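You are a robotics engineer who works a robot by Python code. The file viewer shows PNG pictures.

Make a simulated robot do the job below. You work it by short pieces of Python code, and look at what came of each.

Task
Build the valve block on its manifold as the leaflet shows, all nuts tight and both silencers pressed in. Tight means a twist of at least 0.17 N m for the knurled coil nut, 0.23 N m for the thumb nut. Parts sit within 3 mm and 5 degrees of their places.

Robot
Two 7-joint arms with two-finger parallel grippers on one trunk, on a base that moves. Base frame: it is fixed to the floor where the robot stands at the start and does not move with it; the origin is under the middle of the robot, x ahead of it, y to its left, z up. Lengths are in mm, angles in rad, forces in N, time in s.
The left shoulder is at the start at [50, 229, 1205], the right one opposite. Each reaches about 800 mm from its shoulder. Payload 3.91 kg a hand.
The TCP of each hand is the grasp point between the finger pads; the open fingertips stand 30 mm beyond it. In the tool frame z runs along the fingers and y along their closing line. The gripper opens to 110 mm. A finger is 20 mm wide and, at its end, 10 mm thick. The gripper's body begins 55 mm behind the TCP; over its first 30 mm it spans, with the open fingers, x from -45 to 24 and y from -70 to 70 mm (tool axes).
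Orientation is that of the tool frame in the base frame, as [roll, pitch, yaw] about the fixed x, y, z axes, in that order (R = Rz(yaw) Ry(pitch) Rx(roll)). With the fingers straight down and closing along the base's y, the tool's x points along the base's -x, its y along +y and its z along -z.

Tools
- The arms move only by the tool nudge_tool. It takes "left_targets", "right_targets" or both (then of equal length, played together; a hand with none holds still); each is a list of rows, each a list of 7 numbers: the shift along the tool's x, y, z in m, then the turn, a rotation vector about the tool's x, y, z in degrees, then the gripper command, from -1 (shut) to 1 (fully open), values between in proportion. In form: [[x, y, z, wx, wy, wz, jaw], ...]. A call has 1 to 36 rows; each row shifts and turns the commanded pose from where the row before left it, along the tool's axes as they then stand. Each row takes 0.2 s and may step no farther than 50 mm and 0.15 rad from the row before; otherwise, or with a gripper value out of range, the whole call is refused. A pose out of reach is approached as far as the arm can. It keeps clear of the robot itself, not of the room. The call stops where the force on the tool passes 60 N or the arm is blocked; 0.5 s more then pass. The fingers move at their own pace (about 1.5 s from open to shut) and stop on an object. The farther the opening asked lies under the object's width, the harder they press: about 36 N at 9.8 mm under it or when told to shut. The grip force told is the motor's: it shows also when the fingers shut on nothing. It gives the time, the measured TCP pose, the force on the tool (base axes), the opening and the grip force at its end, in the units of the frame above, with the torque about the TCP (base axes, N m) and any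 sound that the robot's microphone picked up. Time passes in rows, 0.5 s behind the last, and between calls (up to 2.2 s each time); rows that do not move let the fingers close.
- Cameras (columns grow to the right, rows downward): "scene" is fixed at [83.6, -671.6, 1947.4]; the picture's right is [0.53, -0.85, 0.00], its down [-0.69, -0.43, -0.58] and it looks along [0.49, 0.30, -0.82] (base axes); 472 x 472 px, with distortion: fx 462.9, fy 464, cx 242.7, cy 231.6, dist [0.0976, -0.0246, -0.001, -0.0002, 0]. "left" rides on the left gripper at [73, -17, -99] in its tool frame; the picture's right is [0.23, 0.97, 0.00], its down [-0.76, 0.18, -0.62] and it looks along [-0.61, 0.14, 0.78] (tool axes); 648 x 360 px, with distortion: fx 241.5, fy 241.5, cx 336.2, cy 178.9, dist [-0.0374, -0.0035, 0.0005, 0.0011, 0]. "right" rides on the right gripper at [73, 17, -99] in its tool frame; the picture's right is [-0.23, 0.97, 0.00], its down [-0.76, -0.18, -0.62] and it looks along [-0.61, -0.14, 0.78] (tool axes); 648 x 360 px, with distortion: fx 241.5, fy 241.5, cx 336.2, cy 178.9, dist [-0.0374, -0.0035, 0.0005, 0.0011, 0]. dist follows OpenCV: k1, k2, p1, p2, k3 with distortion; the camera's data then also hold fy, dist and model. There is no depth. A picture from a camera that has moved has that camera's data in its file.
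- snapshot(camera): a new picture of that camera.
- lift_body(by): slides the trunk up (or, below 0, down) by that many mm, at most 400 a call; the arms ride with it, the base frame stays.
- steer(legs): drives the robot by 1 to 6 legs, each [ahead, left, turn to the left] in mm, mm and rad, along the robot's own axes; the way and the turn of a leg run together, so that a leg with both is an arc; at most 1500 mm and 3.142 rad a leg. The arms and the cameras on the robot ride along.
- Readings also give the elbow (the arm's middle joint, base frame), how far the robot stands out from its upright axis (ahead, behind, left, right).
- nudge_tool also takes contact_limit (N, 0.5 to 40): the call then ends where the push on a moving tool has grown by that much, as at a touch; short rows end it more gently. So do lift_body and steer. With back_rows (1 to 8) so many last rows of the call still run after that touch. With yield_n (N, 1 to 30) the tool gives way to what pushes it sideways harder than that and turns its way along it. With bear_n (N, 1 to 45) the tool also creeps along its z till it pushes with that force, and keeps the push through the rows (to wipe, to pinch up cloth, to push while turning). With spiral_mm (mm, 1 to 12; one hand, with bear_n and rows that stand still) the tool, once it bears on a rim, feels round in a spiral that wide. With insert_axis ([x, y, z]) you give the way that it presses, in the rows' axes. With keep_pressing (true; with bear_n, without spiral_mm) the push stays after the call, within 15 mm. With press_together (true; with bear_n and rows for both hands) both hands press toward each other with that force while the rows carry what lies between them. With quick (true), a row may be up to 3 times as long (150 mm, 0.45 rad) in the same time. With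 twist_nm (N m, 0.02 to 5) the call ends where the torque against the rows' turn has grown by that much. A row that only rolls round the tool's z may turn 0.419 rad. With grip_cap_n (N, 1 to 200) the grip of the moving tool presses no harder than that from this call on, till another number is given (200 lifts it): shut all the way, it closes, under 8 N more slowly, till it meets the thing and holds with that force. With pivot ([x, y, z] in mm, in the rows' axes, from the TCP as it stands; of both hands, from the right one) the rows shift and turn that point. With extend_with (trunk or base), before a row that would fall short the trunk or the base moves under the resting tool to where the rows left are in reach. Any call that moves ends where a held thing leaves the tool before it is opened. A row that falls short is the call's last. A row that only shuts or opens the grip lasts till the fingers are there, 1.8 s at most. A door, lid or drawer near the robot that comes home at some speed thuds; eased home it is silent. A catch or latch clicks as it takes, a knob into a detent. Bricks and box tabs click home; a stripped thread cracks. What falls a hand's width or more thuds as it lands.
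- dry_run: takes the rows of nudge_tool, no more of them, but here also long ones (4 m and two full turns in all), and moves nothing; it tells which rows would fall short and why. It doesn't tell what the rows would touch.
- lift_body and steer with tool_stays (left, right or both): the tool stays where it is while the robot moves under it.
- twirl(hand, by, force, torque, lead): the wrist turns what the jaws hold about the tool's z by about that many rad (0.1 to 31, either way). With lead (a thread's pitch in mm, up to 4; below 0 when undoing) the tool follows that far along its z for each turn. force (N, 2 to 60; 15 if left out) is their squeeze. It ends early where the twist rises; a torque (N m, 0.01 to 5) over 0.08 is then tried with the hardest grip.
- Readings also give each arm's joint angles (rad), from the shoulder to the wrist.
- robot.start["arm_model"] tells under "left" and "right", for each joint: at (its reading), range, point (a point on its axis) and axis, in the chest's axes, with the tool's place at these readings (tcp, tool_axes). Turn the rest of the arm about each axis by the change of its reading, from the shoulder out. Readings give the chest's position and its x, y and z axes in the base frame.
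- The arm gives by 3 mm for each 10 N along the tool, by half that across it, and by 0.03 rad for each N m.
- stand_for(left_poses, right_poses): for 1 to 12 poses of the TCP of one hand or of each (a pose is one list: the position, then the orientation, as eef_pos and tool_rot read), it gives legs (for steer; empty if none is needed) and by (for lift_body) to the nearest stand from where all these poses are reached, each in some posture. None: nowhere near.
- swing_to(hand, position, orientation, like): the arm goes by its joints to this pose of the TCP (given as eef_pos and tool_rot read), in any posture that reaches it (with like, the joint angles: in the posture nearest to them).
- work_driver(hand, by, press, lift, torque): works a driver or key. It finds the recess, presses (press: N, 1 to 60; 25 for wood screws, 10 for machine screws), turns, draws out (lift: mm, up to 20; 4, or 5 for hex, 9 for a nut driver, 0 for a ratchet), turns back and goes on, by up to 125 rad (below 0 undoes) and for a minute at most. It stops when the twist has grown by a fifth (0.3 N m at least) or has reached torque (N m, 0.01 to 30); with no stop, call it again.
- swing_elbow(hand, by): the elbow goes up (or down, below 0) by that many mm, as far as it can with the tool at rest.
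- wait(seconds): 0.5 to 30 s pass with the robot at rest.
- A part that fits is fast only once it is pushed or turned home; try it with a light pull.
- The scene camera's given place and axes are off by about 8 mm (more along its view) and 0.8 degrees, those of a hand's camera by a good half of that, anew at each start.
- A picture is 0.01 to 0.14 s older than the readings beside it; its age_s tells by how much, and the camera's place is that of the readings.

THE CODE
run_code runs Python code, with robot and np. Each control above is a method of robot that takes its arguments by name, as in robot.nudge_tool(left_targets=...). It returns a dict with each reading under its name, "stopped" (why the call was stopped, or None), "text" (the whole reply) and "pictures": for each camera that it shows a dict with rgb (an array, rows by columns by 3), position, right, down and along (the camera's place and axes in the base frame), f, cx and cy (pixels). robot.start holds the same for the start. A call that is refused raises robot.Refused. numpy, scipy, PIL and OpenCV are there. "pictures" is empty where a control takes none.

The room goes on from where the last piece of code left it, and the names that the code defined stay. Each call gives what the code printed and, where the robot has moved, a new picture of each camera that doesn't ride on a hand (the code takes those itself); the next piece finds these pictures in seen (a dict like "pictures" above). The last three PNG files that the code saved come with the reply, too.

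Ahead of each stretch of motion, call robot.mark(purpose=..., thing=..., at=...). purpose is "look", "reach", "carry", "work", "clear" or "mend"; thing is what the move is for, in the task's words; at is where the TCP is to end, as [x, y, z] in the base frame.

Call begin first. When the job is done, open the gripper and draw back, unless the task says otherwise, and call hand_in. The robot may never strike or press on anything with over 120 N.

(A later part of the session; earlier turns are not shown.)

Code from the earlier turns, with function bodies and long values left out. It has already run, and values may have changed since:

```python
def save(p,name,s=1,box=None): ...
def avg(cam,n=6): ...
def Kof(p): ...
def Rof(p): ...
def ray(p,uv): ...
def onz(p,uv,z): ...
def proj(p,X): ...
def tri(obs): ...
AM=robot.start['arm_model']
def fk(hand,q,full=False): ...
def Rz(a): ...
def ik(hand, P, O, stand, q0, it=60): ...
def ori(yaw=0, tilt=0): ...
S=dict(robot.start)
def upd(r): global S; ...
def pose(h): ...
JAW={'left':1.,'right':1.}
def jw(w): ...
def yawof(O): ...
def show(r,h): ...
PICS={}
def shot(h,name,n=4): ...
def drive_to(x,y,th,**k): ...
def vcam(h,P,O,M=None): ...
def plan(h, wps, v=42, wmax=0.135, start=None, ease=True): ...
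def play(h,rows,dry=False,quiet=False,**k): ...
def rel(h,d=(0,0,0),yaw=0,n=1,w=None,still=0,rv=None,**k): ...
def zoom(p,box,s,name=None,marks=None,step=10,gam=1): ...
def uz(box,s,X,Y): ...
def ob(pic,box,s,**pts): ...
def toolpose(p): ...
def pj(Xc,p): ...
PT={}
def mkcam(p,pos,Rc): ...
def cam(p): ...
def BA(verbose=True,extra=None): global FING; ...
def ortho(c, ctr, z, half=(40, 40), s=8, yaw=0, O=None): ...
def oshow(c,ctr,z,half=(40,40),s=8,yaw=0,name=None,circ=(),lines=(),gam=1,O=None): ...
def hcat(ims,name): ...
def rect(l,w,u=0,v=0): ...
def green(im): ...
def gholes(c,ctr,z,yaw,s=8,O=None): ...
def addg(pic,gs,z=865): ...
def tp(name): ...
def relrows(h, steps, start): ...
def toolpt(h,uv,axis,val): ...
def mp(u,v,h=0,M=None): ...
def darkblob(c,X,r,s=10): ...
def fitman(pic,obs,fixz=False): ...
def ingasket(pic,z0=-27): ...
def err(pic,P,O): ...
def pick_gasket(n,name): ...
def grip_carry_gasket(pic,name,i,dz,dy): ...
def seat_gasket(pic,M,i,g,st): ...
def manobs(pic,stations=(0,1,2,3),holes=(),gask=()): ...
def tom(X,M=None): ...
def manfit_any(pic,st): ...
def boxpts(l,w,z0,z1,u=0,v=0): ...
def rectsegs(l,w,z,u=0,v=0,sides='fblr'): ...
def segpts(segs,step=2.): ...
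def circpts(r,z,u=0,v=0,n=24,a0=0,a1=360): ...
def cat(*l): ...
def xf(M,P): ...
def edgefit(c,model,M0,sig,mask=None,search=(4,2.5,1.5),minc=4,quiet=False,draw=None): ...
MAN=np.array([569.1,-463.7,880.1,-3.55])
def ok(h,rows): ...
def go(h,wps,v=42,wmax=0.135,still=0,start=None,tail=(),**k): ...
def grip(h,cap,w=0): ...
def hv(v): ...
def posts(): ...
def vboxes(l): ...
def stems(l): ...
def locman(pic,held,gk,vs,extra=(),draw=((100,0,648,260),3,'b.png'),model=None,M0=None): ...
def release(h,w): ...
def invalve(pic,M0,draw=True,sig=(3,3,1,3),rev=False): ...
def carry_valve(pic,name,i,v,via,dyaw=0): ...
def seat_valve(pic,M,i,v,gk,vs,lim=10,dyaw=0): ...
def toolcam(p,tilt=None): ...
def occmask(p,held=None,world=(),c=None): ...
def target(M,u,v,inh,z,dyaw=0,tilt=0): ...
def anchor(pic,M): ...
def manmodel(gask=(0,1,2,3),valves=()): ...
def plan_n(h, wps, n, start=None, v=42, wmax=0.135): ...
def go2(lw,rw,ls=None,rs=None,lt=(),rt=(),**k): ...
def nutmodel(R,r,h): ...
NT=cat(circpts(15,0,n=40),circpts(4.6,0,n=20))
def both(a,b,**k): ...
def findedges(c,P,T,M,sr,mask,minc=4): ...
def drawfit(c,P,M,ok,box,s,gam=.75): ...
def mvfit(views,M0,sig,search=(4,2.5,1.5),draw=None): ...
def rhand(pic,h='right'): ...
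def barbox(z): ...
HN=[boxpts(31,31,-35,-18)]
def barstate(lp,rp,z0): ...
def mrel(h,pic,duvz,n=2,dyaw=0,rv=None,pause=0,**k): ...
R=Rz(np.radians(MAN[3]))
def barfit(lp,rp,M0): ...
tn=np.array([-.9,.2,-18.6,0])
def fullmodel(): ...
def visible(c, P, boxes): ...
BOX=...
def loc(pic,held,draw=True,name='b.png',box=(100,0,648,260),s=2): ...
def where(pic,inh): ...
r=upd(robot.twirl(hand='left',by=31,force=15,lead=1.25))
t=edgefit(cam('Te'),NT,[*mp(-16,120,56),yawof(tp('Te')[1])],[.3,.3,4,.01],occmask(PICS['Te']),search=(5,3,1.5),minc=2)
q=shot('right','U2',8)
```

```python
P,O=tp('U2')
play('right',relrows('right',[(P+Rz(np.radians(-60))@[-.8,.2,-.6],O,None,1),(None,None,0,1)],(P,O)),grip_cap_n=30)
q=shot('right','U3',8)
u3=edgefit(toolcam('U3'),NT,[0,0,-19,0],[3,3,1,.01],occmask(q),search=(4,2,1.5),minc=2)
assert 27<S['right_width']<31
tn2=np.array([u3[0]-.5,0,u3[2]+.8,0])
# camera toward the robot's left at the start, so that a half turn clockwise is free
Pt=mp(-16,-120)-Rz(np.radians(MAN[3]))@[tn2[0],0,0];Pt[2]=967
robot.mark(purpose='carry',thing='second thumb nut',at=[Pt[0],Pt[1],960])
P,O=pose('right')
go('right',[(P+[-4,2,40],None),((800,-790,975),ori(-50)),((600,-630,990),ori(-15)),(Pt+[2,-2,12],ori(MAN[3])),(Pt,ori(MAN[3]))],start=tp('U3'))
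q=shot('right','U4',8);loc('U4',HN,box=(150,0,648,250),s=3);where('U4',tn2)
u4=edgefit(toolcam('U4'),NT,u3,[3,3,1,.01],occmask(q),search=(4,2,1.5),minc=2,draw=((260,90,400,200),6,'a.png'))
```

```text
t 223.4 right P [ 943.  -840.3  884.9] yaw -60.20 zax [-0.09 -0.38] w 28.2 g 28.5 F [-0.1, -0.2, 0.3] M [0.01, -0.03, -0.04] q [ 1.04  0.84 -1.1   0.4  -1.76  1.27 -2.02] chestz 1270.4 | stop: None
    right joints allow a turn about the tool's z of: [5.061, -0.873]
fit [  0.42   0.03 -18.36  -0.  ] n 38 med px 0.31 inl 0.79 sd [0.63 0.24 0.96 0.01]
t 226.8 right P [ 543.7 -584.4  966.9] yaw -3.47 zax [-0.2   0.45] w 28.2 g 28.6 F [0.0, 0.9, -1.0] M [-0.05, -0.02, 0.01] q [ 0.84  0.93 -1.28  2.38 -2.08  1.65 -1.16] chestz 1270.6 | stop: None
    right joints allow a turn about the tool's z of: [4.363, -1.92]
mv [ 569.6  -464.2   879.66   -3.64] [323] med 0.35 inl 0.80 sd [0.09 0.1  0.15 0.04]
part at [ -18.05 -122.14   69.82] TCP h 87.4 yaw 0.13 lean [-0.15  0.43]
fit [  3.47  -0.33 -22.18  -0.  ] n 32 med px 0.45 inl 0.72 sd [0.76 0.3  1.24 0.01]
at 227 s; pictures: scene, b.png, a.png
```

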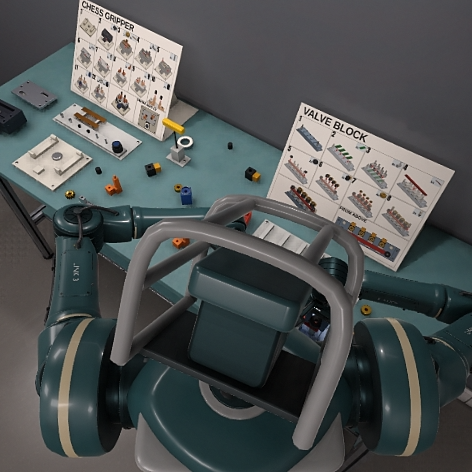

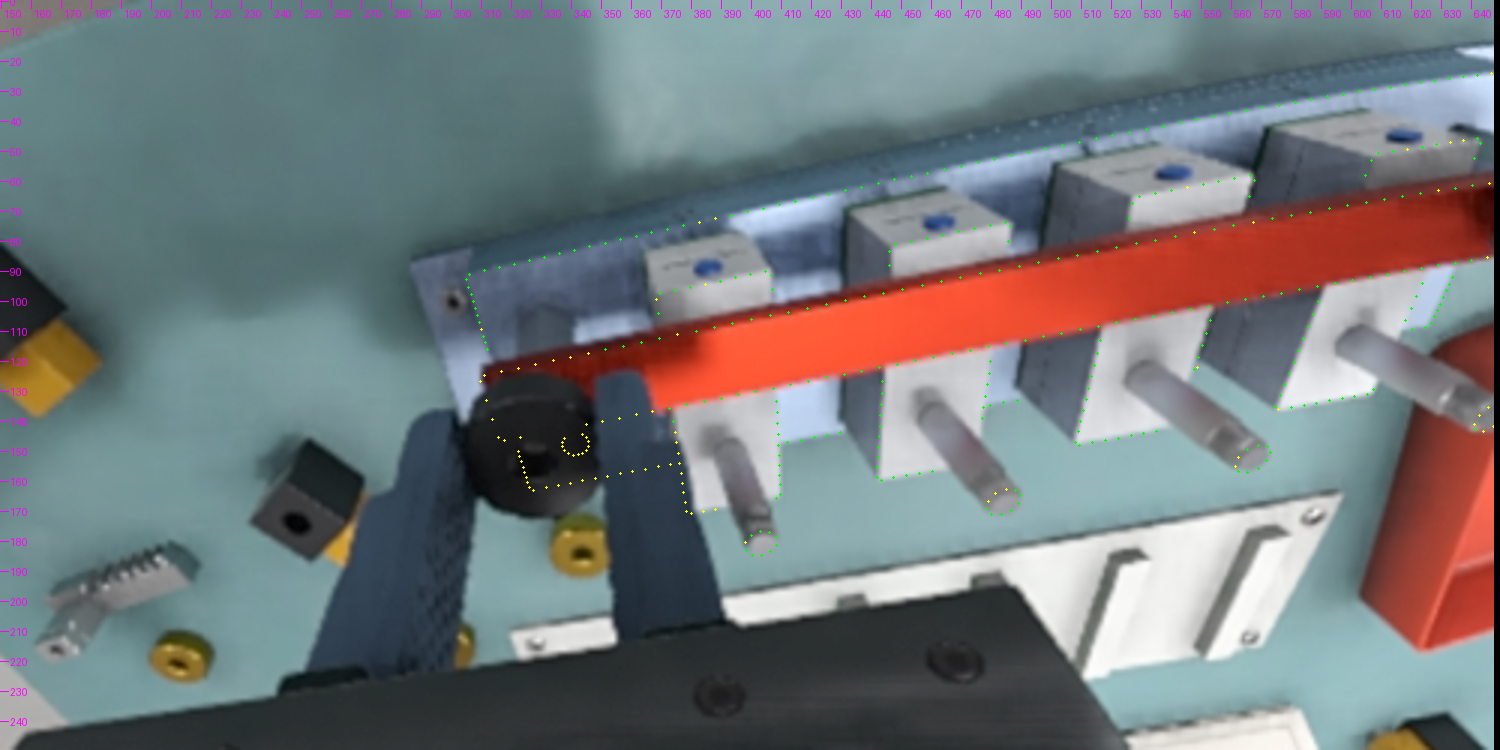

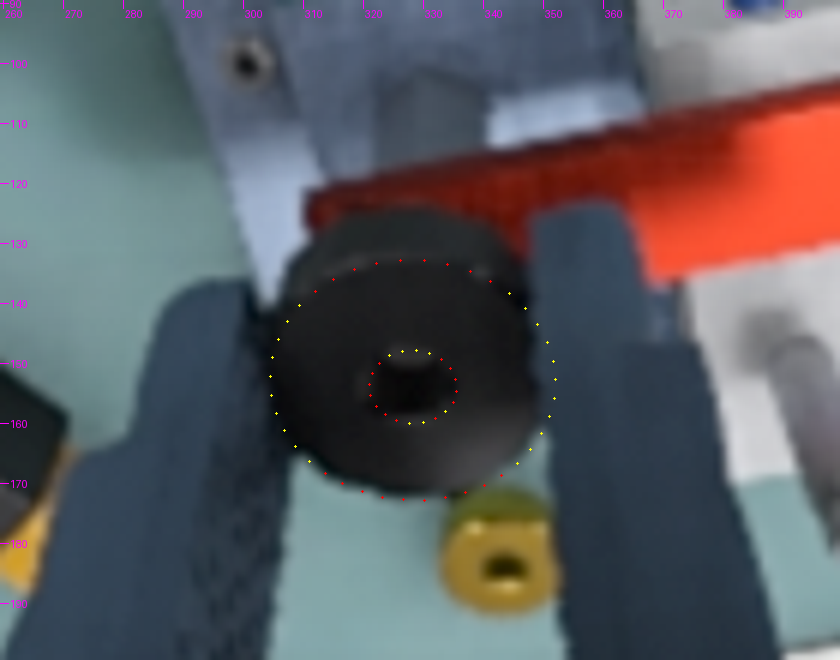

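```python
tn2=np.array([.3,0,-18.6,0])
def steer_part(h,pic,inh,uv,dz,gain=.85,n=2,level=True,**k):
    P,O=tp(pic);X=where(pic,inh);d=np.r_[(np.array(uv)-X[:2])*gain,dz]
    On=ori(yawof(O),PICS[pic].get('tilt',0)) if level else O
    off=ori(0,PICS[pic].get('tilt',0)).T@np.array(inh[:3])
    return play(h,relrows(h,[(P+R@d+O@off-On@off,On,None,n)],(P,O)),**k)
def lower(h,pic,inh,uv,depth,gain=.7,lim=5,first=1.2,n=6,**k):
    P,O=tp(pic);X=where(pic,inh);d=np.r_[(np.array(uv)-X[:2])*gain,0]
    return play(h,relrows(h,[(P+R@d-[0,0,first],O,None,1),(P+R@d-[0,0,depth],O,None,n)],(P,O)),contact_limit=lim,**k)
steer_part('right','U4',tn2,(-16,-120),-1)
shot('right','U5');loc('U5',HN,False);X=where('U5',tn2)
if np.hypot(X[0]+16,X[1]+120)<1.2:
    lower('right','U5',tn2,(-16,-120),11)
    shot('right','U6');loc('U6',HN,box=(230,50,450,200),s=5);where('U6',tn2)
```

```text
part at [ -17.67 -122.14   68.79] TCP h 87.4 yaw 0.13 lean [-0.15  0.43]
t 227.5 right P [ 544.8 -582.   966.4] yaw -3.53 zax [0.18 0.08] w 28.2 g 28.3 F [0.0, -0.9, 0.2] M [0.02, -0.01, -0.02] q [ 0.85  0.92 -1.28  2.36 -2.08  1.66 -1.15] chestz 1270.6 | stop: None
    right joints allow a turn about the tool's z of: [4.363, -1.92]
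mv [ 569.33 -463.07  879.95   -3.7 ] [321] med 0.34 inl 0.86 sd [0.09 0.1  0.16 0.04]
part at [ -16.29 -120.24   67.32] TCP h 85.9 yaw 0.14 lean [0.21 0.11]
part at [ -16.29 -120.24   67.32] TCP h 85.9 yaw 0.14 lean [0.21 0.11]
t 229.4 right P [ 546.1 -582.7  960.3] yaw -3.53 zax [ 0.17 -0.04] w 28.2 g 28.7 F [0.7, -0.2, 0.3] M [-0.03, -0.02, -0.01] q [ 0.84  0.91 -1.29  2.35 -2.1   1.65 -1.16] chestz 1270.5 | stop: stopped in row 7 (right hand): the force on the tool changed by as much as was asked; the commanded pose now lies on the row's line, as far along as the tool got
    right joints allow a turn about the tool's z of: [4.363, -1.92] / stopped in row 7 (right hand): the force on the tool changed by as much as was asked; the commanded pose now lies on the row's line, as far along as the tool got
mv [ 569.78 -463.42  879.67   -3.66] [316] med 0.37 inl 0.84 sd [0.09 0.09 0.15 0.04]
part at [ -16.05 -120.16   61.43] TCP h 80.0 yaw 0.11 lean [0.16 0.01]
at 229 s; pictures: scene, b.png
```

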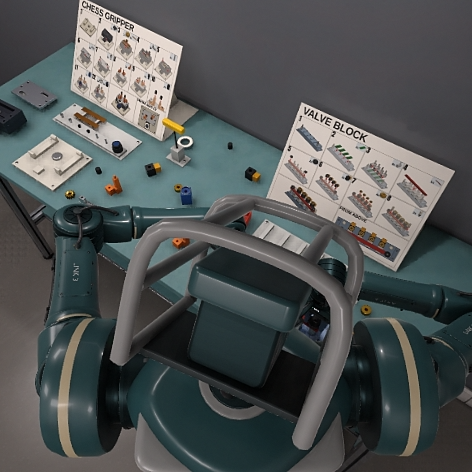

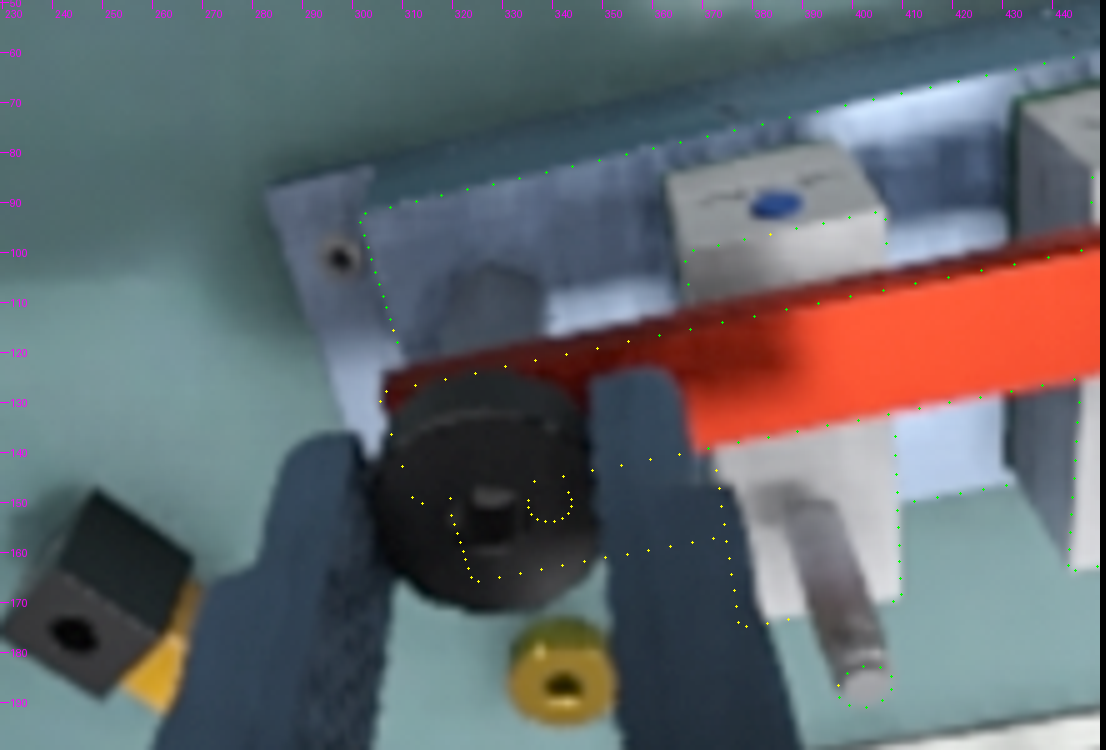

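```python
def twirl(h,**k):
    r=upd(robot.twirl(hand=h,**k));show(r,h);JAW[h]=jw(S[h+'_width']);print('   keys',[x for x in r if x not in robot.start]);return r
robot.mark(purpose='work',thing='second thumb nut',at=[546,-582.7,954])
r=play('right',[[0,0,0,0,0,23,-1]]*10,bear_n=4,twist_nm=0.2)
r=twirl('right',by=31,force=15,lead=1.25,torque=0.35)
shot('right','U7');loc('U7',HN,box=(100,0,600,250),s=3);where('U7',[0,0,-18.6])
t=edgefit(cam('U7'),NT,[*mp(-16,-120,56),yawof(tp('U7')[1])],[.3,.3,4,.01],occmask(PICS['U7']),search=(5,3,1.5),minc=2);print(tom(t[:3]))
```

```text
t 232.2 right P [ 545.2 -581.8  959.1] yaw 126.77 zax [ 0.02 -0.06] w 28.2 g 28.3 F [1.9, -3.4, 3.3] M [-0.01, 0.01, 0.01] q [ 0.28  0.64 -0.67  2.35 -2.38  2.03  2.54] chestz 1270.6 | stop: None
    right joints allow a turn about the tool's z of: [0.349, -5.934]
t 299.2 right P [ 546.2 -581.6  955.2] yaw 125.80 zax [-0.59  0.07] w 44.2 g 0.1 F [0.2, 0.2, -0.6] M [-0.02, -0.02, -0.02] q [ 0.31  0.69 -0.72  2.34 -2.33  1.97  2.58] chestz 1270.3 | stop: None
    fingers rolled: 18.85 / strokes: 7
   keys ['left_mean force', 'right_mean force', 'fingers rolled', 'strokes']
mv [ 569.74 -463.36  879.34   -3.69] [141] med 0.20 inl 0.87 sd [0.13 0.17 0.44 0.08]
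part at [ -15.85 -120.16   56.41] TCP h 75.0 yaw 129.48 lean [-0.53  0.07]
fit [ 545.27 -581.43  936.12  125.93] n 59 med px 0.28 inl 0.88 sd [0.21 0.55 0.83 0.01]
[ -16.5  -118.98   56.02]
at 299 s; pictures: scene, b.png
```

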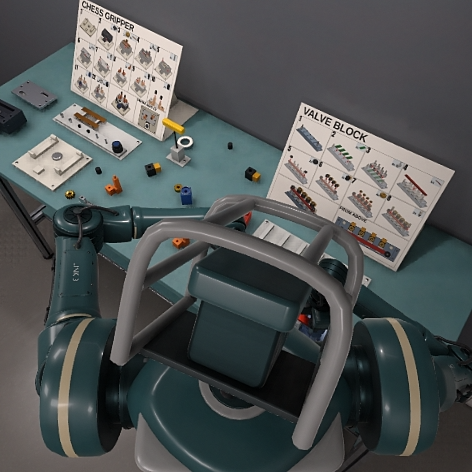

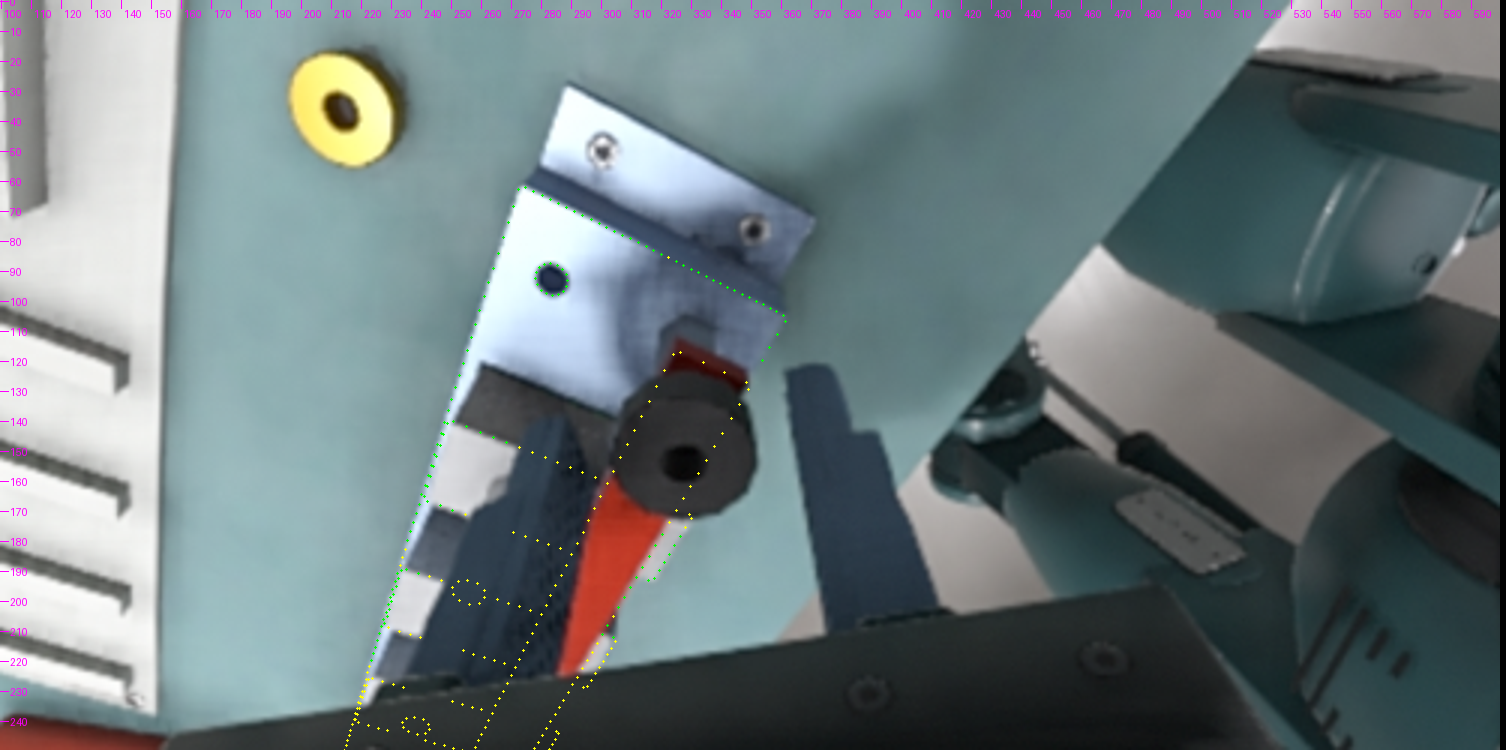

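```python
r=twirl('right',by=15,force=15,lead=1.25,torque=0.35);print(r['text'])
shot('right','U8');loc('U8',HN,box=(100,0,600,250),s=3);where('U8',[0,0,-18.6])
t=edgefit(cam('U8'),NT,[*mp(-16,-120,56),yawof(tp('U8')[1])],[.3,.3,4,.01],occmask(PICS['U8']),search=(5,3,1.5),minc=2);print(tom(t[:3]))
```

```text
t 321.9 right P [ 545.9 -582.9  954.3] yaw 172.26 zax [-0.67  0.18] w 44.5 g 0.0 F [0.0, -0.4, -0.5] M [-0.01, 0.0, 0.01] q [ 0.45  0.78 -0.87  2.34 -2.24  1.86  1.88] chestz 1270.3 | stop: the twist at the wrist rose to the torque asked for
    fingers rolled: 2.443 / strokes: 3 / stopped: the twist at the wrist rose to the torque asked for
   keys ['left_mean force', 'right_mean force', 'fingers rolled', 'strokes']
time: 321.9
left_eef_pos: [560.0, -342.2, 955.4]
left_tool_rot: [-3.139, 0.003, 2.894]
left_ft_force: [0.3, -0.6, -0.5]
left_mean force: [-0.12, 0.23, -0.12]
left_wrist_torque: [-0.01, -0.01, 0.02]
left_width: 44.4
left_grip_force: 0.0
left_joint angles: [1.414, 0.302, -1.772, 1.628, -1.74, 1.332, -2.592]
left_elbow: [342.2, -147.3, 1217.6]
right_eef_pos: [545.9, -582.9, 954.3]
right_tool_rot: [-3.14, 0.012, -0.135]
right_ft_force: [0.0, -0.4, -0.5]
right_mean force: [0.19, 0.19, 0.04]
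right_wrist_torque: [-0.01, 0.0, 0.01]
right_width: 44.5
right_grip_force: 0.0
right_joint angles: [0.449, 0.784, -0.874, 2.34, -2.243, 1.864, 1.876]
right_elbow: [583.7, -871.5, 1067.7]
trunk travel left (down, up): [-490.0, 13.0]
robot x, y, heading: [211.0, -589.5, 0.565]
stands out: [484.0, 295.0, 363.0, 508.0]
chest position: [210.5, -589.4, 1270.3]
chest axes: [[0.8448, 0.5351, 0.0], [-0.5351, 0.8448, 0.0], [0.0, 0.0, 1.0]]
fingers rolled: 2.443
strokes: 3
stopped: the twist at the wrist rose to the torque asked for
mv [ 570.02 -463.39  879.71   -3.59] [342] med 0.30 inl 0.89 sd [0.05 0.08 0.12 0.03]
part at [ -16.23 -120.38   55.9 ] TCP h 74.5 yaw 175.84 lean [-0.69  0.11]
fit [ 544.24 -582.34  935.03  172.29] n 55 med px 0.25 inl 0.84 sd [0.41 0.2  0.66 0.01]
[ -17.47 -119.95   54.93]
at 322 s; pictures: scene, b.png
```

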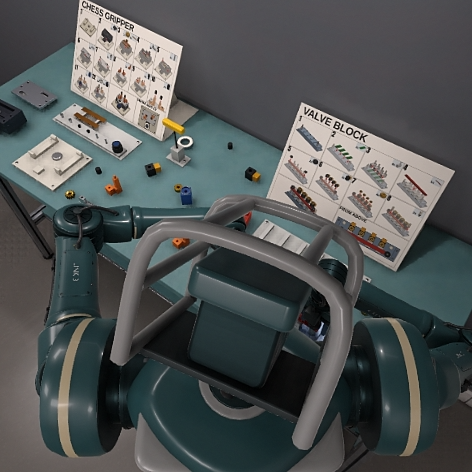

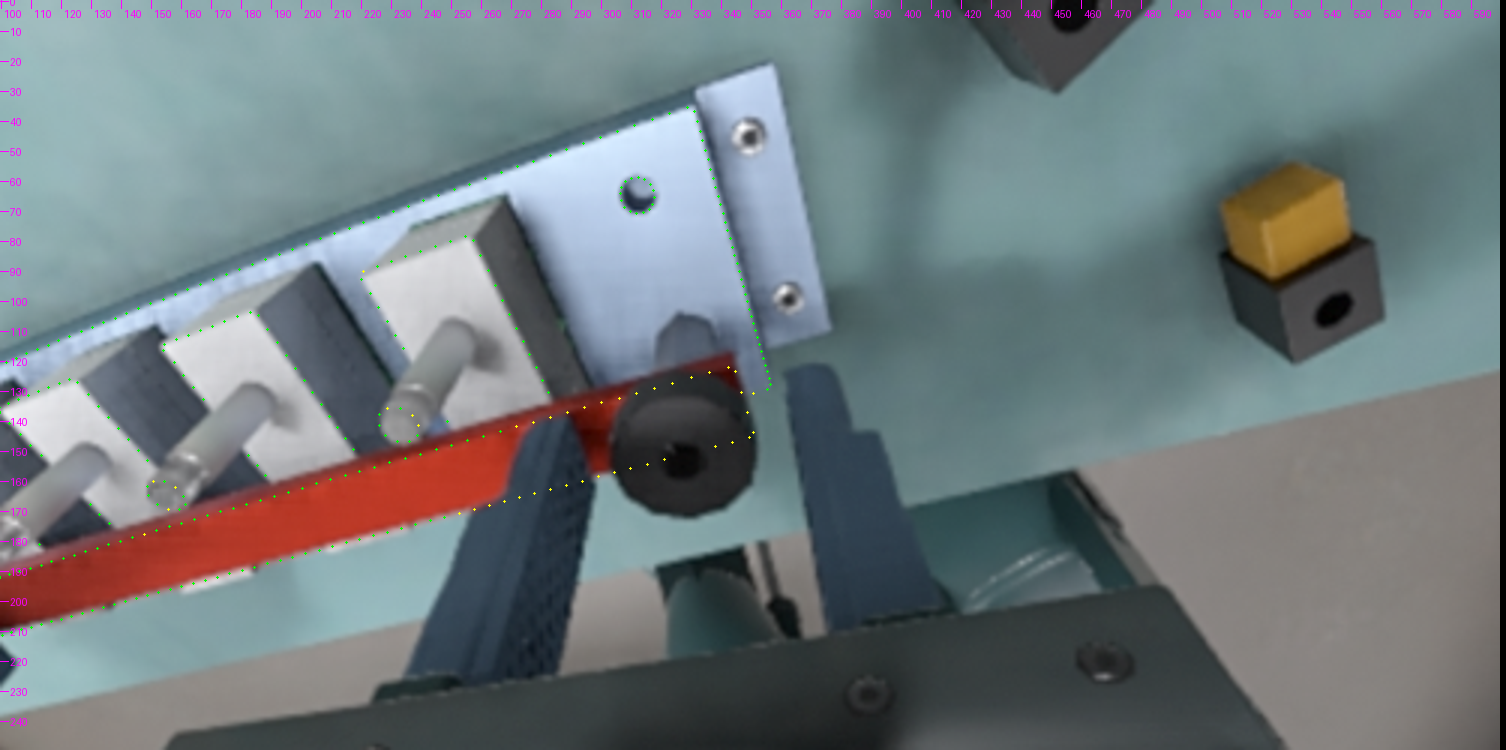

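```python
robot.mark(purpose='work',thing='first thumb nut',at=[560.8,-342.5,954])
r=twirl('left',by=15,force=15,lead=1.25,torque=0.35)
shot('left','Tf');loc('Tf',HN,box=(100,0,600,250),s=3);where('Tf',[0,0,-18.6])
t=edgefit(cam('Tf'),NT,[*mp(-16,120,56),yawof(tp('Tf')[1])],[.3,.3,4,.01],occmask(PICS['Tf']),search=(5,3,1.5),minc=2);print(tom(t[:3]))
hcat([oshow('VC1',PT['c2'],878,(30,40),7,circ=[(0,0,4.5)],gam=.7),oshow('VB2h',PT['c3'],878,(40,40),7,circ=[(0,0,4.5)],gam=.7),oshow('U8',PT['c4'],878,(40,40),7,circ=[(0,0,4.5)],gam=.7)],'a.png')
hcat([oshow(k,PT['c1'],878,(40,40),6,circ=[(0,0,4.5)],gam=.7) for k in('S0','R0','R2')],'c.png')
```

```text
t 353.8 left P [ 561.2 -342.8  954.8] yaw 155.94 zax [ 0.12 -0.15] w 44.0 g 0.1 F [-0.5, -0.1, -0.1] M [0.02, 0.0, 0.01] q [ 1.24  0.31 -1.55  1.62 -1.89  1.5   0.33] chestz 1270.3 | stop: the twist at the wrist rose to the torque asked for
    fingers rolled: 3.211 / strokes: 4 / stopped: the twist at the wrist rose to the torque asked for
   keys ['left_mean force', 'right_mean force', 'fingers rolled', 'strokes']
mv [ 569.74 -463.92  879.17   -3.45] [230] med 0.36 inl 0.78 sd [0.07 0.09 0.13 0.05]
part at [-15.7  120.12  57.66] TCP h 76.3 yaw 159.40 lean [ 0.16 -0.14]
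fit [ 560.57 -342.75  937.44  155.85] n 50 med px 0.27 inl 0.82 sd [0.24 0.13 0.4  0.01]
[-16.   120.19  57.34]
at 354 s; pictures: scene, b.png, a.png, c.png
```

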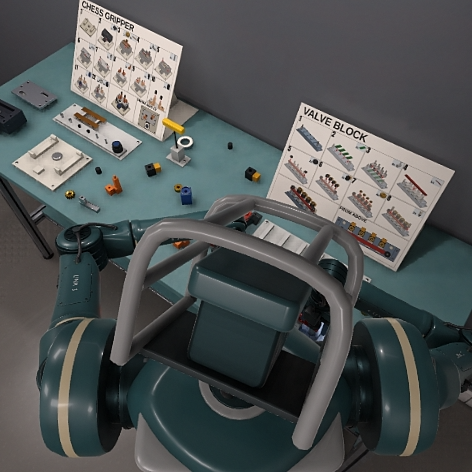

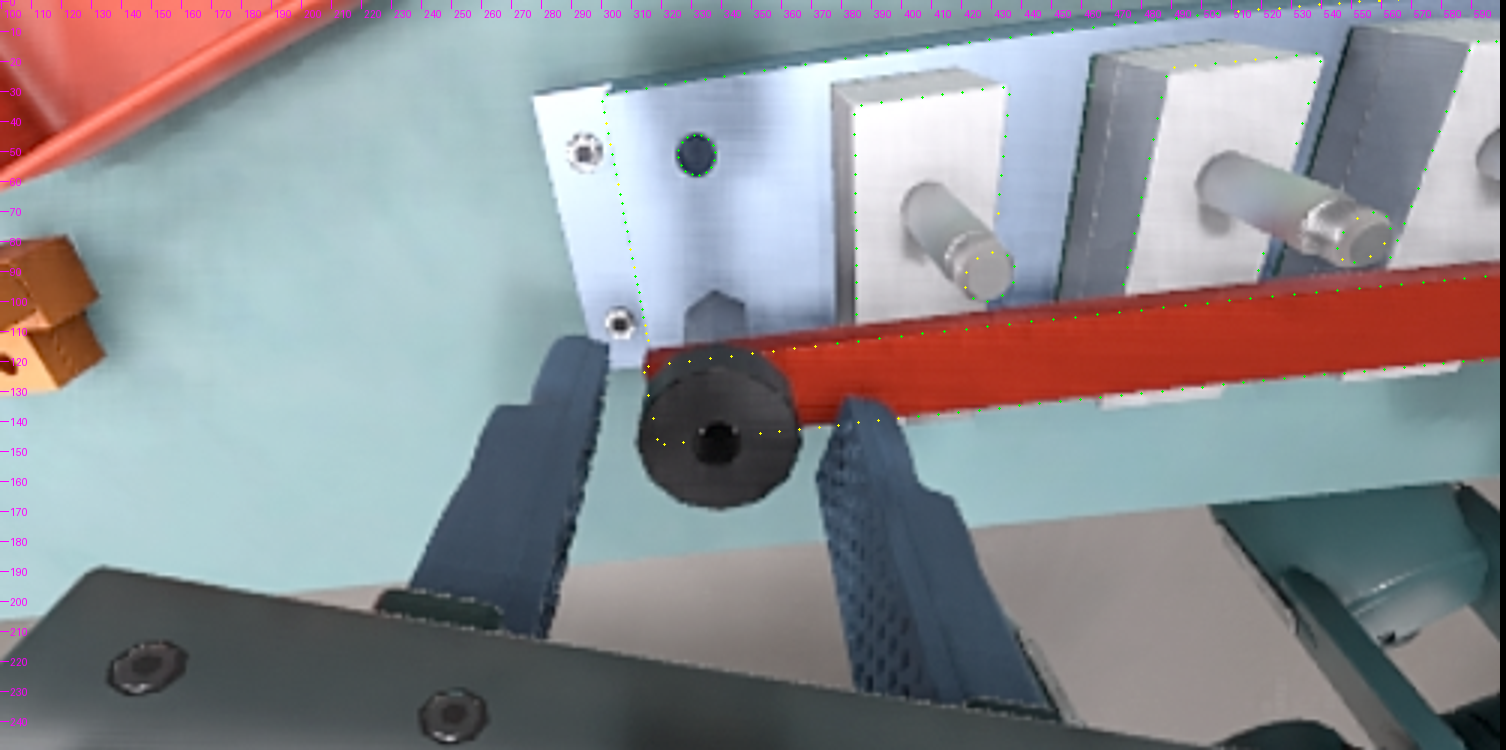

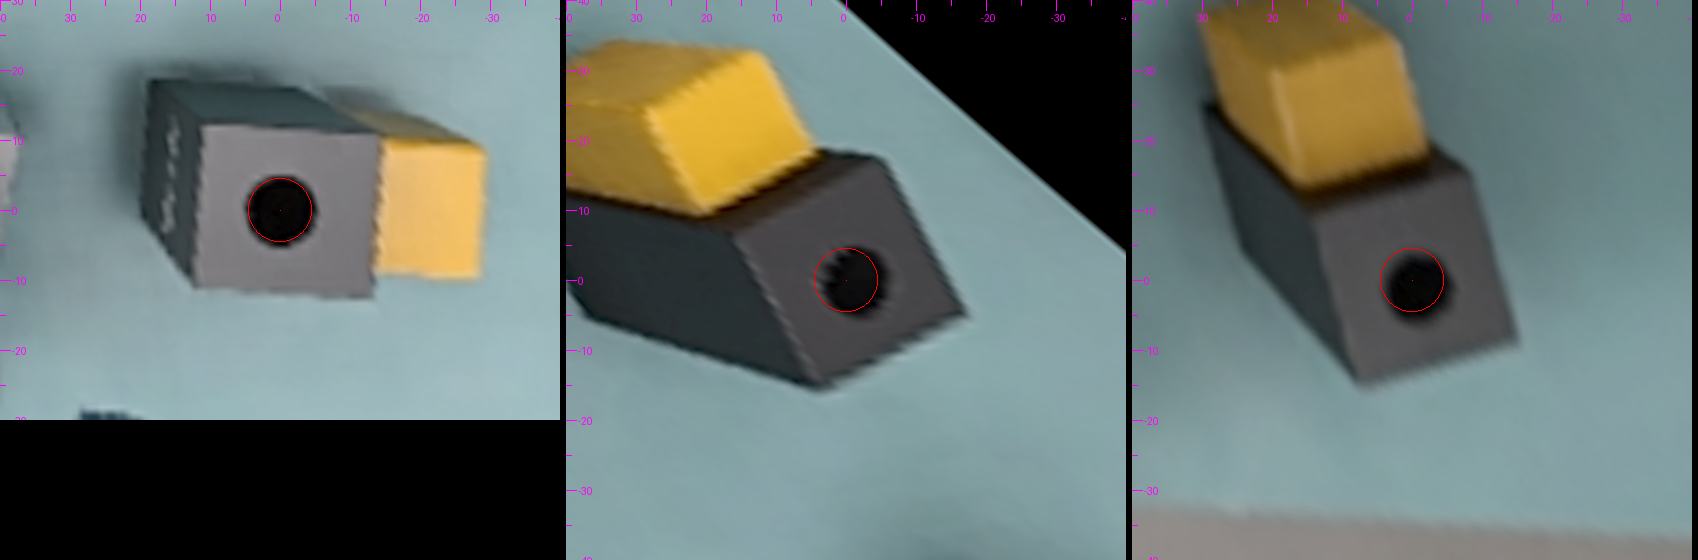

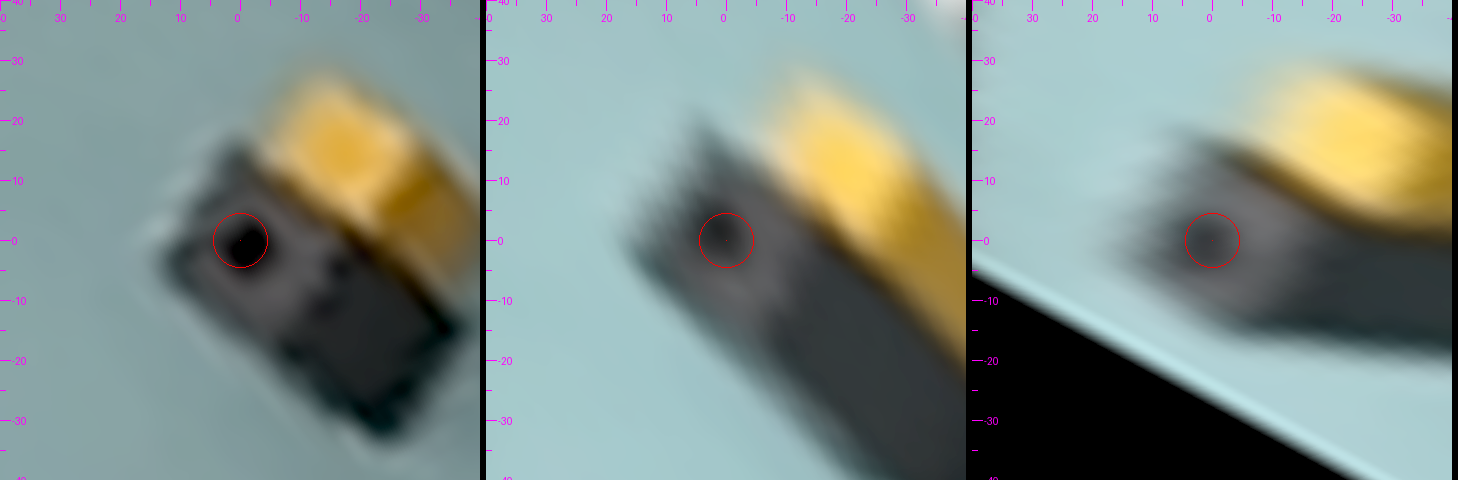

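```python
EXTRA=[segpts(rectsegs(18,200,40,-16,0,'fb'),4)]
BOX+=[(-16,s*120,31,31,44,57) for s in(-1,1)]
st=(235,-310,-0.45,1270)
for hand,n,P,y in [('left','c1',(758,87,888),133),('left','c2',(909.7,-183,888),87),('left','n1',(751,-25,882),90),('right','c3',(587,-685,888),28),('right','c4',(496,-747,888),16),('right','c4',(496,-747,888),-164),('right','st4',(578,-542,990),-3.5),('right','st3',(581,-490,990),-3.5),('right','n4',(655,-788,882),-40),('right','s2',(730,-615,920),-90),('left','s1',(733,-565,920),90)]:
    q,e,a,el=ik(hand,P,ori(y),st,AM[hand]['at']);print(hand,n,y,q,round(e),round(a,2),el.round())
robot.mark(purpose='clear',thing='thumb nuts',at=[575,-330,1020])
Pl,Ol=pose('left');Pr,Or=pose('right')
go2([(Pl+[0,0,28],None,44),(Pl+[10,25,70],ori(130),40)],[(Pr+[0,0,28],None,44),(Pr+[25,0,70],ori(-140),40)])
robot.mark(purpose='reach',thing='coils',at=[909,-183,888])
r=drive_to(235,-310,-0.45)
```

```text
left c1 133 [ 0.78  1.58 -1.44  1.5  -1.5   0.91 -0.48] 0 0.0 [ 527.  148. 1260.]
left c2 87 [ 1.19  0.76 -1.55  0.9  -1.64  1.22 -1.03] 0 0.0 [ 666.  -42. 1183.]
left n1 90 [ 0.83  1.45 -1.42  1.7  -1.75  1.01 -0.83] 0 0.0 [ 552.  131. 1235.]
right c3 28 [ 1.42  0.6  -1.98  1.5  -1.68  1.08 -2.98] 0 0.14 [ 347. -795. 1222.]
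right c4 16 [ 1.32  0.95 -1.86  1.74 -1.82  1.11 -2.98] 0 0.02 [ 244. -837. 1216.]
right c4 -164 [ 1.    0.97 -1.44  1.74 -1.95  1.29  0.07] 0 0.0 [ 221. -828. 1168.]
right st4 -3.5 [ 1.5   0.44 -1.78  1.81 -1.69  1.35 -2.14] 0 0.0 [ 389. -767. 1247.]
right st3 -3.5 [ 1.51  0.3  -1.79  1.79 -1.68  1.35 -2.02] 0 0.0 [ 420. -735. 1248.]
right n4 -40 [ 1.23  0.45 -1.61  0.85 -1.68  1.23 -2.47] 0 0.0 [ 373. -762. 1174.]
right s2 -90 [ 1.3   0.09 -1.64  0.8  -1.7   1.32 -1.29] 0 0.0 [ 446. -676. 1187.]
left s1 90 [ 1.3  -0.08 -1.66  0.71 -1.69  1.32 -0.31] 0 0.0 [ 627. -294. 1186.]
t 355.9 left P [ 572.  -316.5 1026.1] yaw 130.04 zax [0.07 0.06] w 40.3 g 0.0 F [0.0, 0.2, 0.8] M [0.03, -0.01, 0.01] q [ 1.38  0.35 -1.5   1.64 -1.75  1.59 -0.16] chestz 1269.5 | stop: None
    left joints allow a turn about the tool's z of: [2.793, -3.316] / right joints allow a turn about the tool's z of: [1.92, -4.189]
t 355.9 right P [ 570.2 -583.6 1024.8] yaw -140.12 zax [0.2  0.12] w 39.7 g 0.0 F [-0.1, 0.1, -0.2] M [0.04, -0.01, 0.01] q [ 0.95  0.94 -1.13  2.37 -1.87  1.76  1.19] chestz 1269.5 | stop: None
    left joints allow a turn about the tool's z of: [2.793, -3.316] / right joints allow a turn about the tool's z of: [1.92, -4.189]
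time: 358.9
left_eef_pos: [656.7, -469.8, 1025.8]
left_tool_rot: [-3.139, 0.0, -1.881]
left_ft_force: [0.5, 0.2, 0.3]
left_wrist_torque: [-0.01, -0.01, 0.01]
left_width: 40.3
left_grip_force: 0.0
left_joint angles: [1.379, 0.354, -1.497, 1.635, -1.752, 1.587, -0.161]
left_elbow: [680.8, -171.5, 1215.0]
right_eef_pos: [431.1, -610.5, 1024.8]
right_tool_rot: [3.141, -0.003, -0.32]
right_ft_force: [0.0, 0.1, 0.1]
right_wrist_torque: [0.01, -0.02, -0.03]
right_width: 39.7
right_grip_force: 0.1
right_joint angles: [0.955, 0.944, -1.131, 2.374, -1.874, 1.761, 1.192]
right_elbow: [225.7, -823.3, 1160.0]
trunk travel left (down, up): [-490.0, 13.0]
robot x, y, heading: [236.5, -308.8, -0.445]
stands out: [509.0, 295.0, 376.0, 536.0]
chest position: [235.6, -307.1, 1269.3]
chest axes: [[0.9014, -0.4331, -0.0005], [0.4331, 0.9014, -0.0003], [0.0006, 0.0001, 1.0]]
at 359 s; pictures: scene
```

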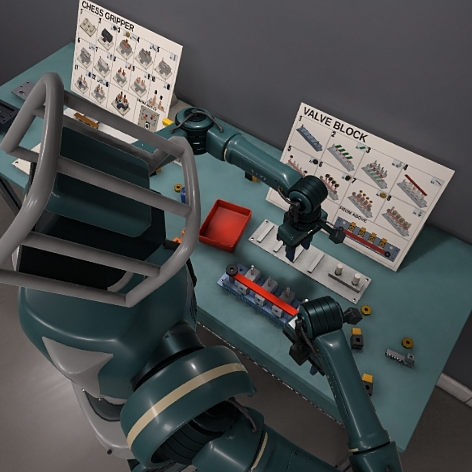

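```python
CO={'c1':np.array([758,87,878.5,-47.]),'c2':np.array([909.7,-183.1,878.5,-93.]),'c3':np.array([587.4,-685.5,878.5,28.]),'c4':np.array([495.8,-747.5,878.5,16.])}
CM=cat(segpts(rectsegs(25,24,0,sides='flr'),1.5),circpts(4.9,0,n=20))
def coilgrasp(c,tilt,dz=0):
    a=c[3]+180;x=-20*np.tan(np.radians(-tilt));P=c[:3]-Rz(np.radians(a))@[x,0,-8]
    O=ori(a,tilt);return P-O[:,2]*dz,O
robot.mark(purpose='reach',thing='first two coils',at=[909.7,-174,886])
Pg,Og=coilgrasp(CO['c2'],-25,45);Ph,Oh=coilgrasp(CO['c3'],0,45)
go2([((790,-250,1010),ori(80,-12),40),(Pg+[-15,10,35],Og),(Pg,Og)],[(Ph+[-25,10,50],Oh,40),(Ph,Oh)])
p=shot('left','C2a');p['tilt']=-25;q=shot('right','C3a')
CO['c2']=edgefit(cam(p),CM,CO['c2'],[3,3,.5,3],occmask(p),search=(5,3,1.5),draw=((260,60,420,200),5,'a.png'))
CO['c3']=edgefit(cam(q),CM,CO['c3'],[3,3,.5,3],occmask(q),search=(5,3,1.5),draw=((250,50,410,190),5,'b.png'))
```

```text
t 361.9 left P [ 913.4 -154.7  926.3] yaw 86.80 zax [ -1.44 -24.47] w 40.3 g 0.0 F [-0.1, -0.3, -0.3] M [0.01, 0.04, 0.02] q [ 1.06  0.93 -1.25  0.88 -1.29  1.19 -1.4 ] chestz 1275.3 | stop: None
    left joints allow a turn about the tool's z of: [1.571, -4.363] / right joints allow a turn about the tool's z of: [3.491, -2.967]
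t 361.9 right P [ 588.6 -682.6  932.1] yaw -151.93 zax [-0.43  0.07] w 39.7 g 0.1 F [0.7, -0.2, 0.1] M [-0.01, 0.01, 0.01] q [ 1.03  0.65 -1.28  1.56 -1.99  1.52 -0.07] chestz 1275.3 | stop: None
    left joints allow a turn about the tool's z of: [1.571, -4.363] / right joints allow a turn about the tool's z of: [3.491, -2.967]
fit [ 909.95 -184.61  876.21  -94.28] n 62 med px 0.24 inl 0.84 sd [0.14 0.16 1.03 0.61]
fit [ 585.64 -682.88  876.64   29.38] n 62 med px 0.19 inl 0.95 sd [0.8  0.17 1.4  0.75]
at 362 s; pictures: scene, a.png, b.png
```

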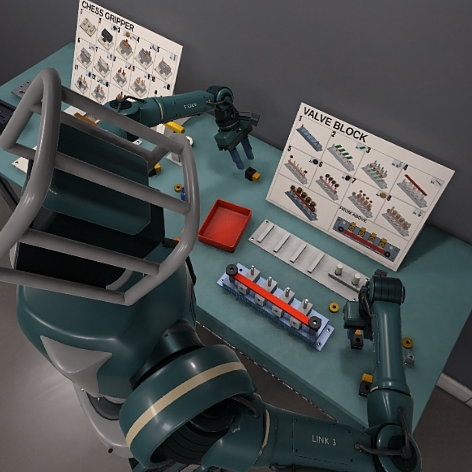

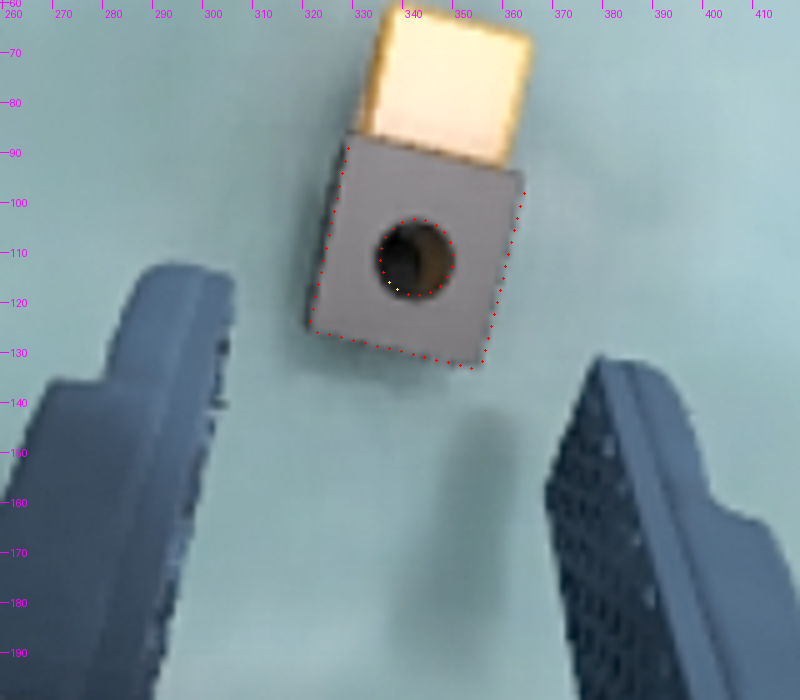

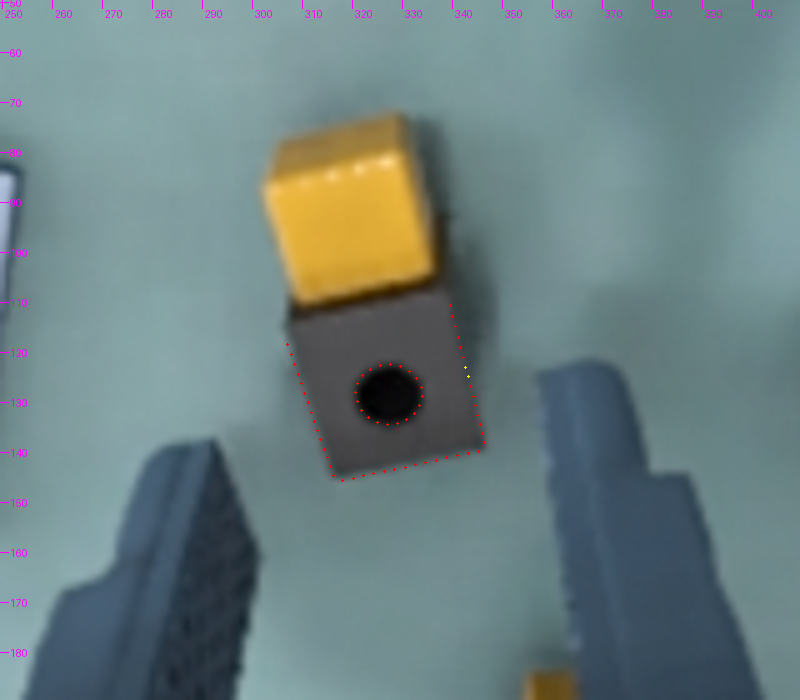

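```python
def darkc(c,X,r):
    b=darkblob(c,np.array(X[:3],float),r);return b
for pic,k in [('C2a','c2'),('VC1','c2'),('C3a','c3'),('VB2h','c3')]:
    print(pic,darkc(cam(pic),[CO[k][0],CO[k][1],878],5))
hcat([oshow(pic,CO[k],878,(32,18),12,CO[k][3],circ=[(0,0,5)],lines=[rect(26,24)],gam=.7) for pic,k in[('C2a','c2'),('VC1','c2'),('C3a','c3')]],'a.png')
```

```text
C2a (array([ 910.42, -183.99,  878.  ]), np.float64(10.307853317163053))
VC1 (array([ 909.35, -183.1 ,  878.  ]), np.float64(10.268250420569165))
C3a (array([ 586.03, -682.84,  878.  ]), np.float64(9.895055380852297))
VB2h (array([ 587.12, -685.61,  878.  ]), np.float64(9.620383698522579))
at 362 s; pictures: a.png
```

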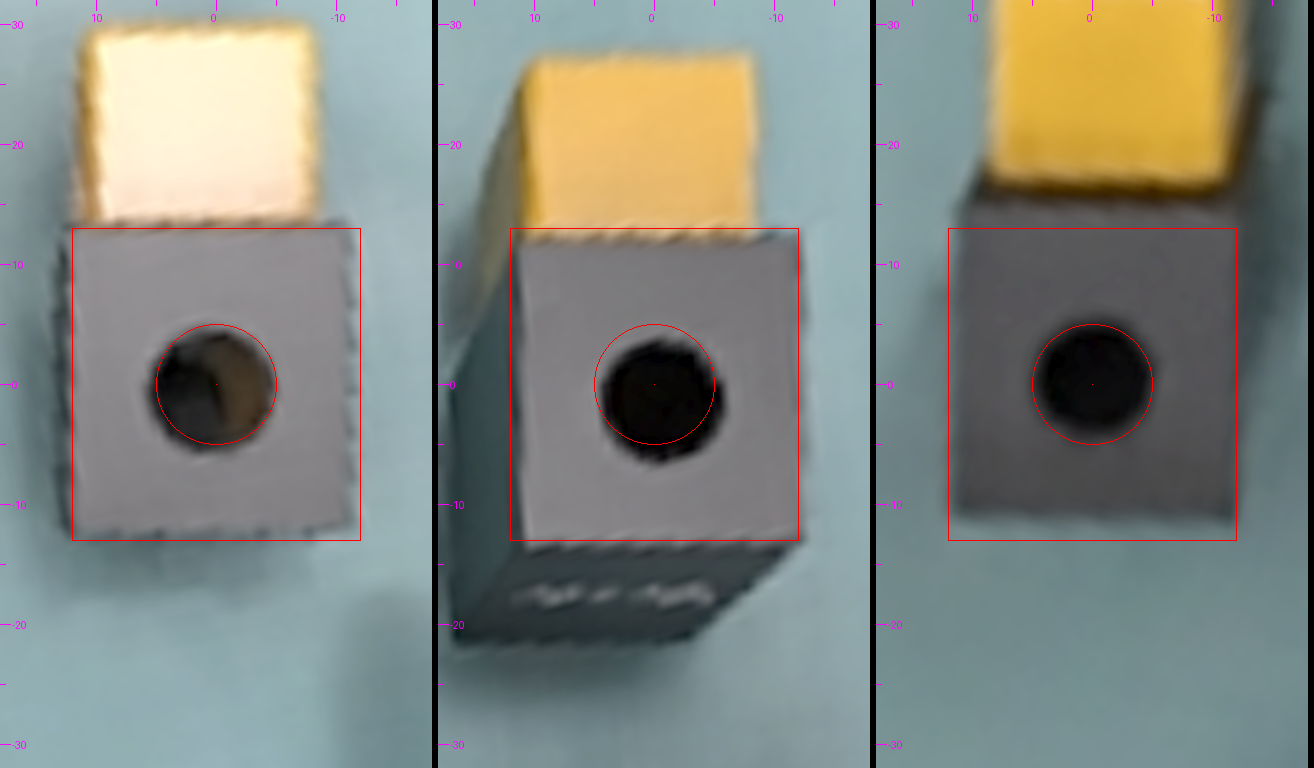

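```python
CM=cat(segpts([((-11.6,-11.5,0),(-11.6,11.5,0)),((-11.6,-11.5,0),(13,-11.5,0)),((-11.6,11.5,0),(13,11.5,0))],1.5),circpts(5.1,0,n=30))
CO['c2']=edgefit(cam('C2a'),CM,[910.4,-184,878,-94],[3,3,.1,3],occmask(PICS['C2a']),search=(2,1.5))
CO['c3']=edgefit(cam('C3a'),CM,[586,-682.8,878,29],[3,3,.1,3],occmask(PICS['C3a']),search=(2,1.5))
def incoil(pic,c0,box=None):
    p=PICS[pic];tc=toolcam(p);b=darkblob(tc,np.array(c0[:3],float),5.1)
    c1=np.array(c0,float)
    if b: c1[:2]=b[0][:2]
    return edgefit(tc,CM,c1,[3,3,.1,3],occmask(p),search=(2.5,1.5),draw=box)
Pg,Og=coilgrasp(CO['c2'],-25);Ph,Oh=coilgrasp(CO['c3'],0)
go2([(Pg,Og,36)],[(Ph,Oh,36)],ls=tp('C2a'),rs=tp('C3a'),lt=[[0]*6+[-1]],rt=[[0]*6+[-1]],grip_cap_n=22)
p=shot('left','C2b');p['tilt']=-25;q=shot('right','C3b');print(tp('C2b')[0],tp('C3b')[0])
cl=incoil('C2b',[-9.3,0,878-tp('C2b')[0][2],180],((270,70,420,210),5,'a.png'));cr=incoil('C3b',[0,0,878-tp('C3b')[0][2],180],((250,80,400,220),5,'b.png'))
```

```text
fit [ 910.32 -184.    878.03  -94.35] n 73 med px 0.27 inl 0.89 sd [0.1  0.09 0.12 0.93]
fit [ 585.88 -682.83  878.01   28.47] n 69 med px 0.26 inl 0.96 sd [0.13 0.11 0.1  0.85]
t 364.2 left P [ 909.5 -173.7  887.8] yaw 86.02 zax [ -1.92 -23.81] w 23.2 g 21.1 F [-0.3, 0.9, 0.2] M [-0.02, -0.02, -0.02] q [ 1.01  0.83 -1.26  0.79 -1.3   1.14 -1.44] chestz 1275.2 | stop: None
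    left joints allow a turn about the tool's z of: [1.571, -4.538] / right joints allow a turn about the tool's z of: [3.491, -2.967]
t 364.2 right P [ 583.5 -684.7  884.4] yaw -151.35 zax [0.3  0.06] w 23.7 g 21.2 F [-0.3, -0.5, -0.2] M [-0.02, -0.02, 0.0] q [ 0.96  0.63 -1.32  1.5  -2.05  1.41 -0.1 ] chestz 1275.2 | stop: None
    left joints allow a turn about the tool's z of: [1.571, -4.538] / right joints allow a turn about the tool's z of: [3.491, -2.967]
[ 909.16 -174.35  887.42] [ 584.6  -684.24  884.12]
fit [ -8.65   0.4   -9.39 181.27] n 41 med px 0.50 inl 0.61 sd [0.11 0.16 0.11 2.03]
fit [ -1.98  -0.34  -6.11 180.36] n 34 med px 0.16 inl 1.00 sd [0.13 0.13 0.1  1.7 ]
at 364 s; pictures: scene, a.png, b.png
```

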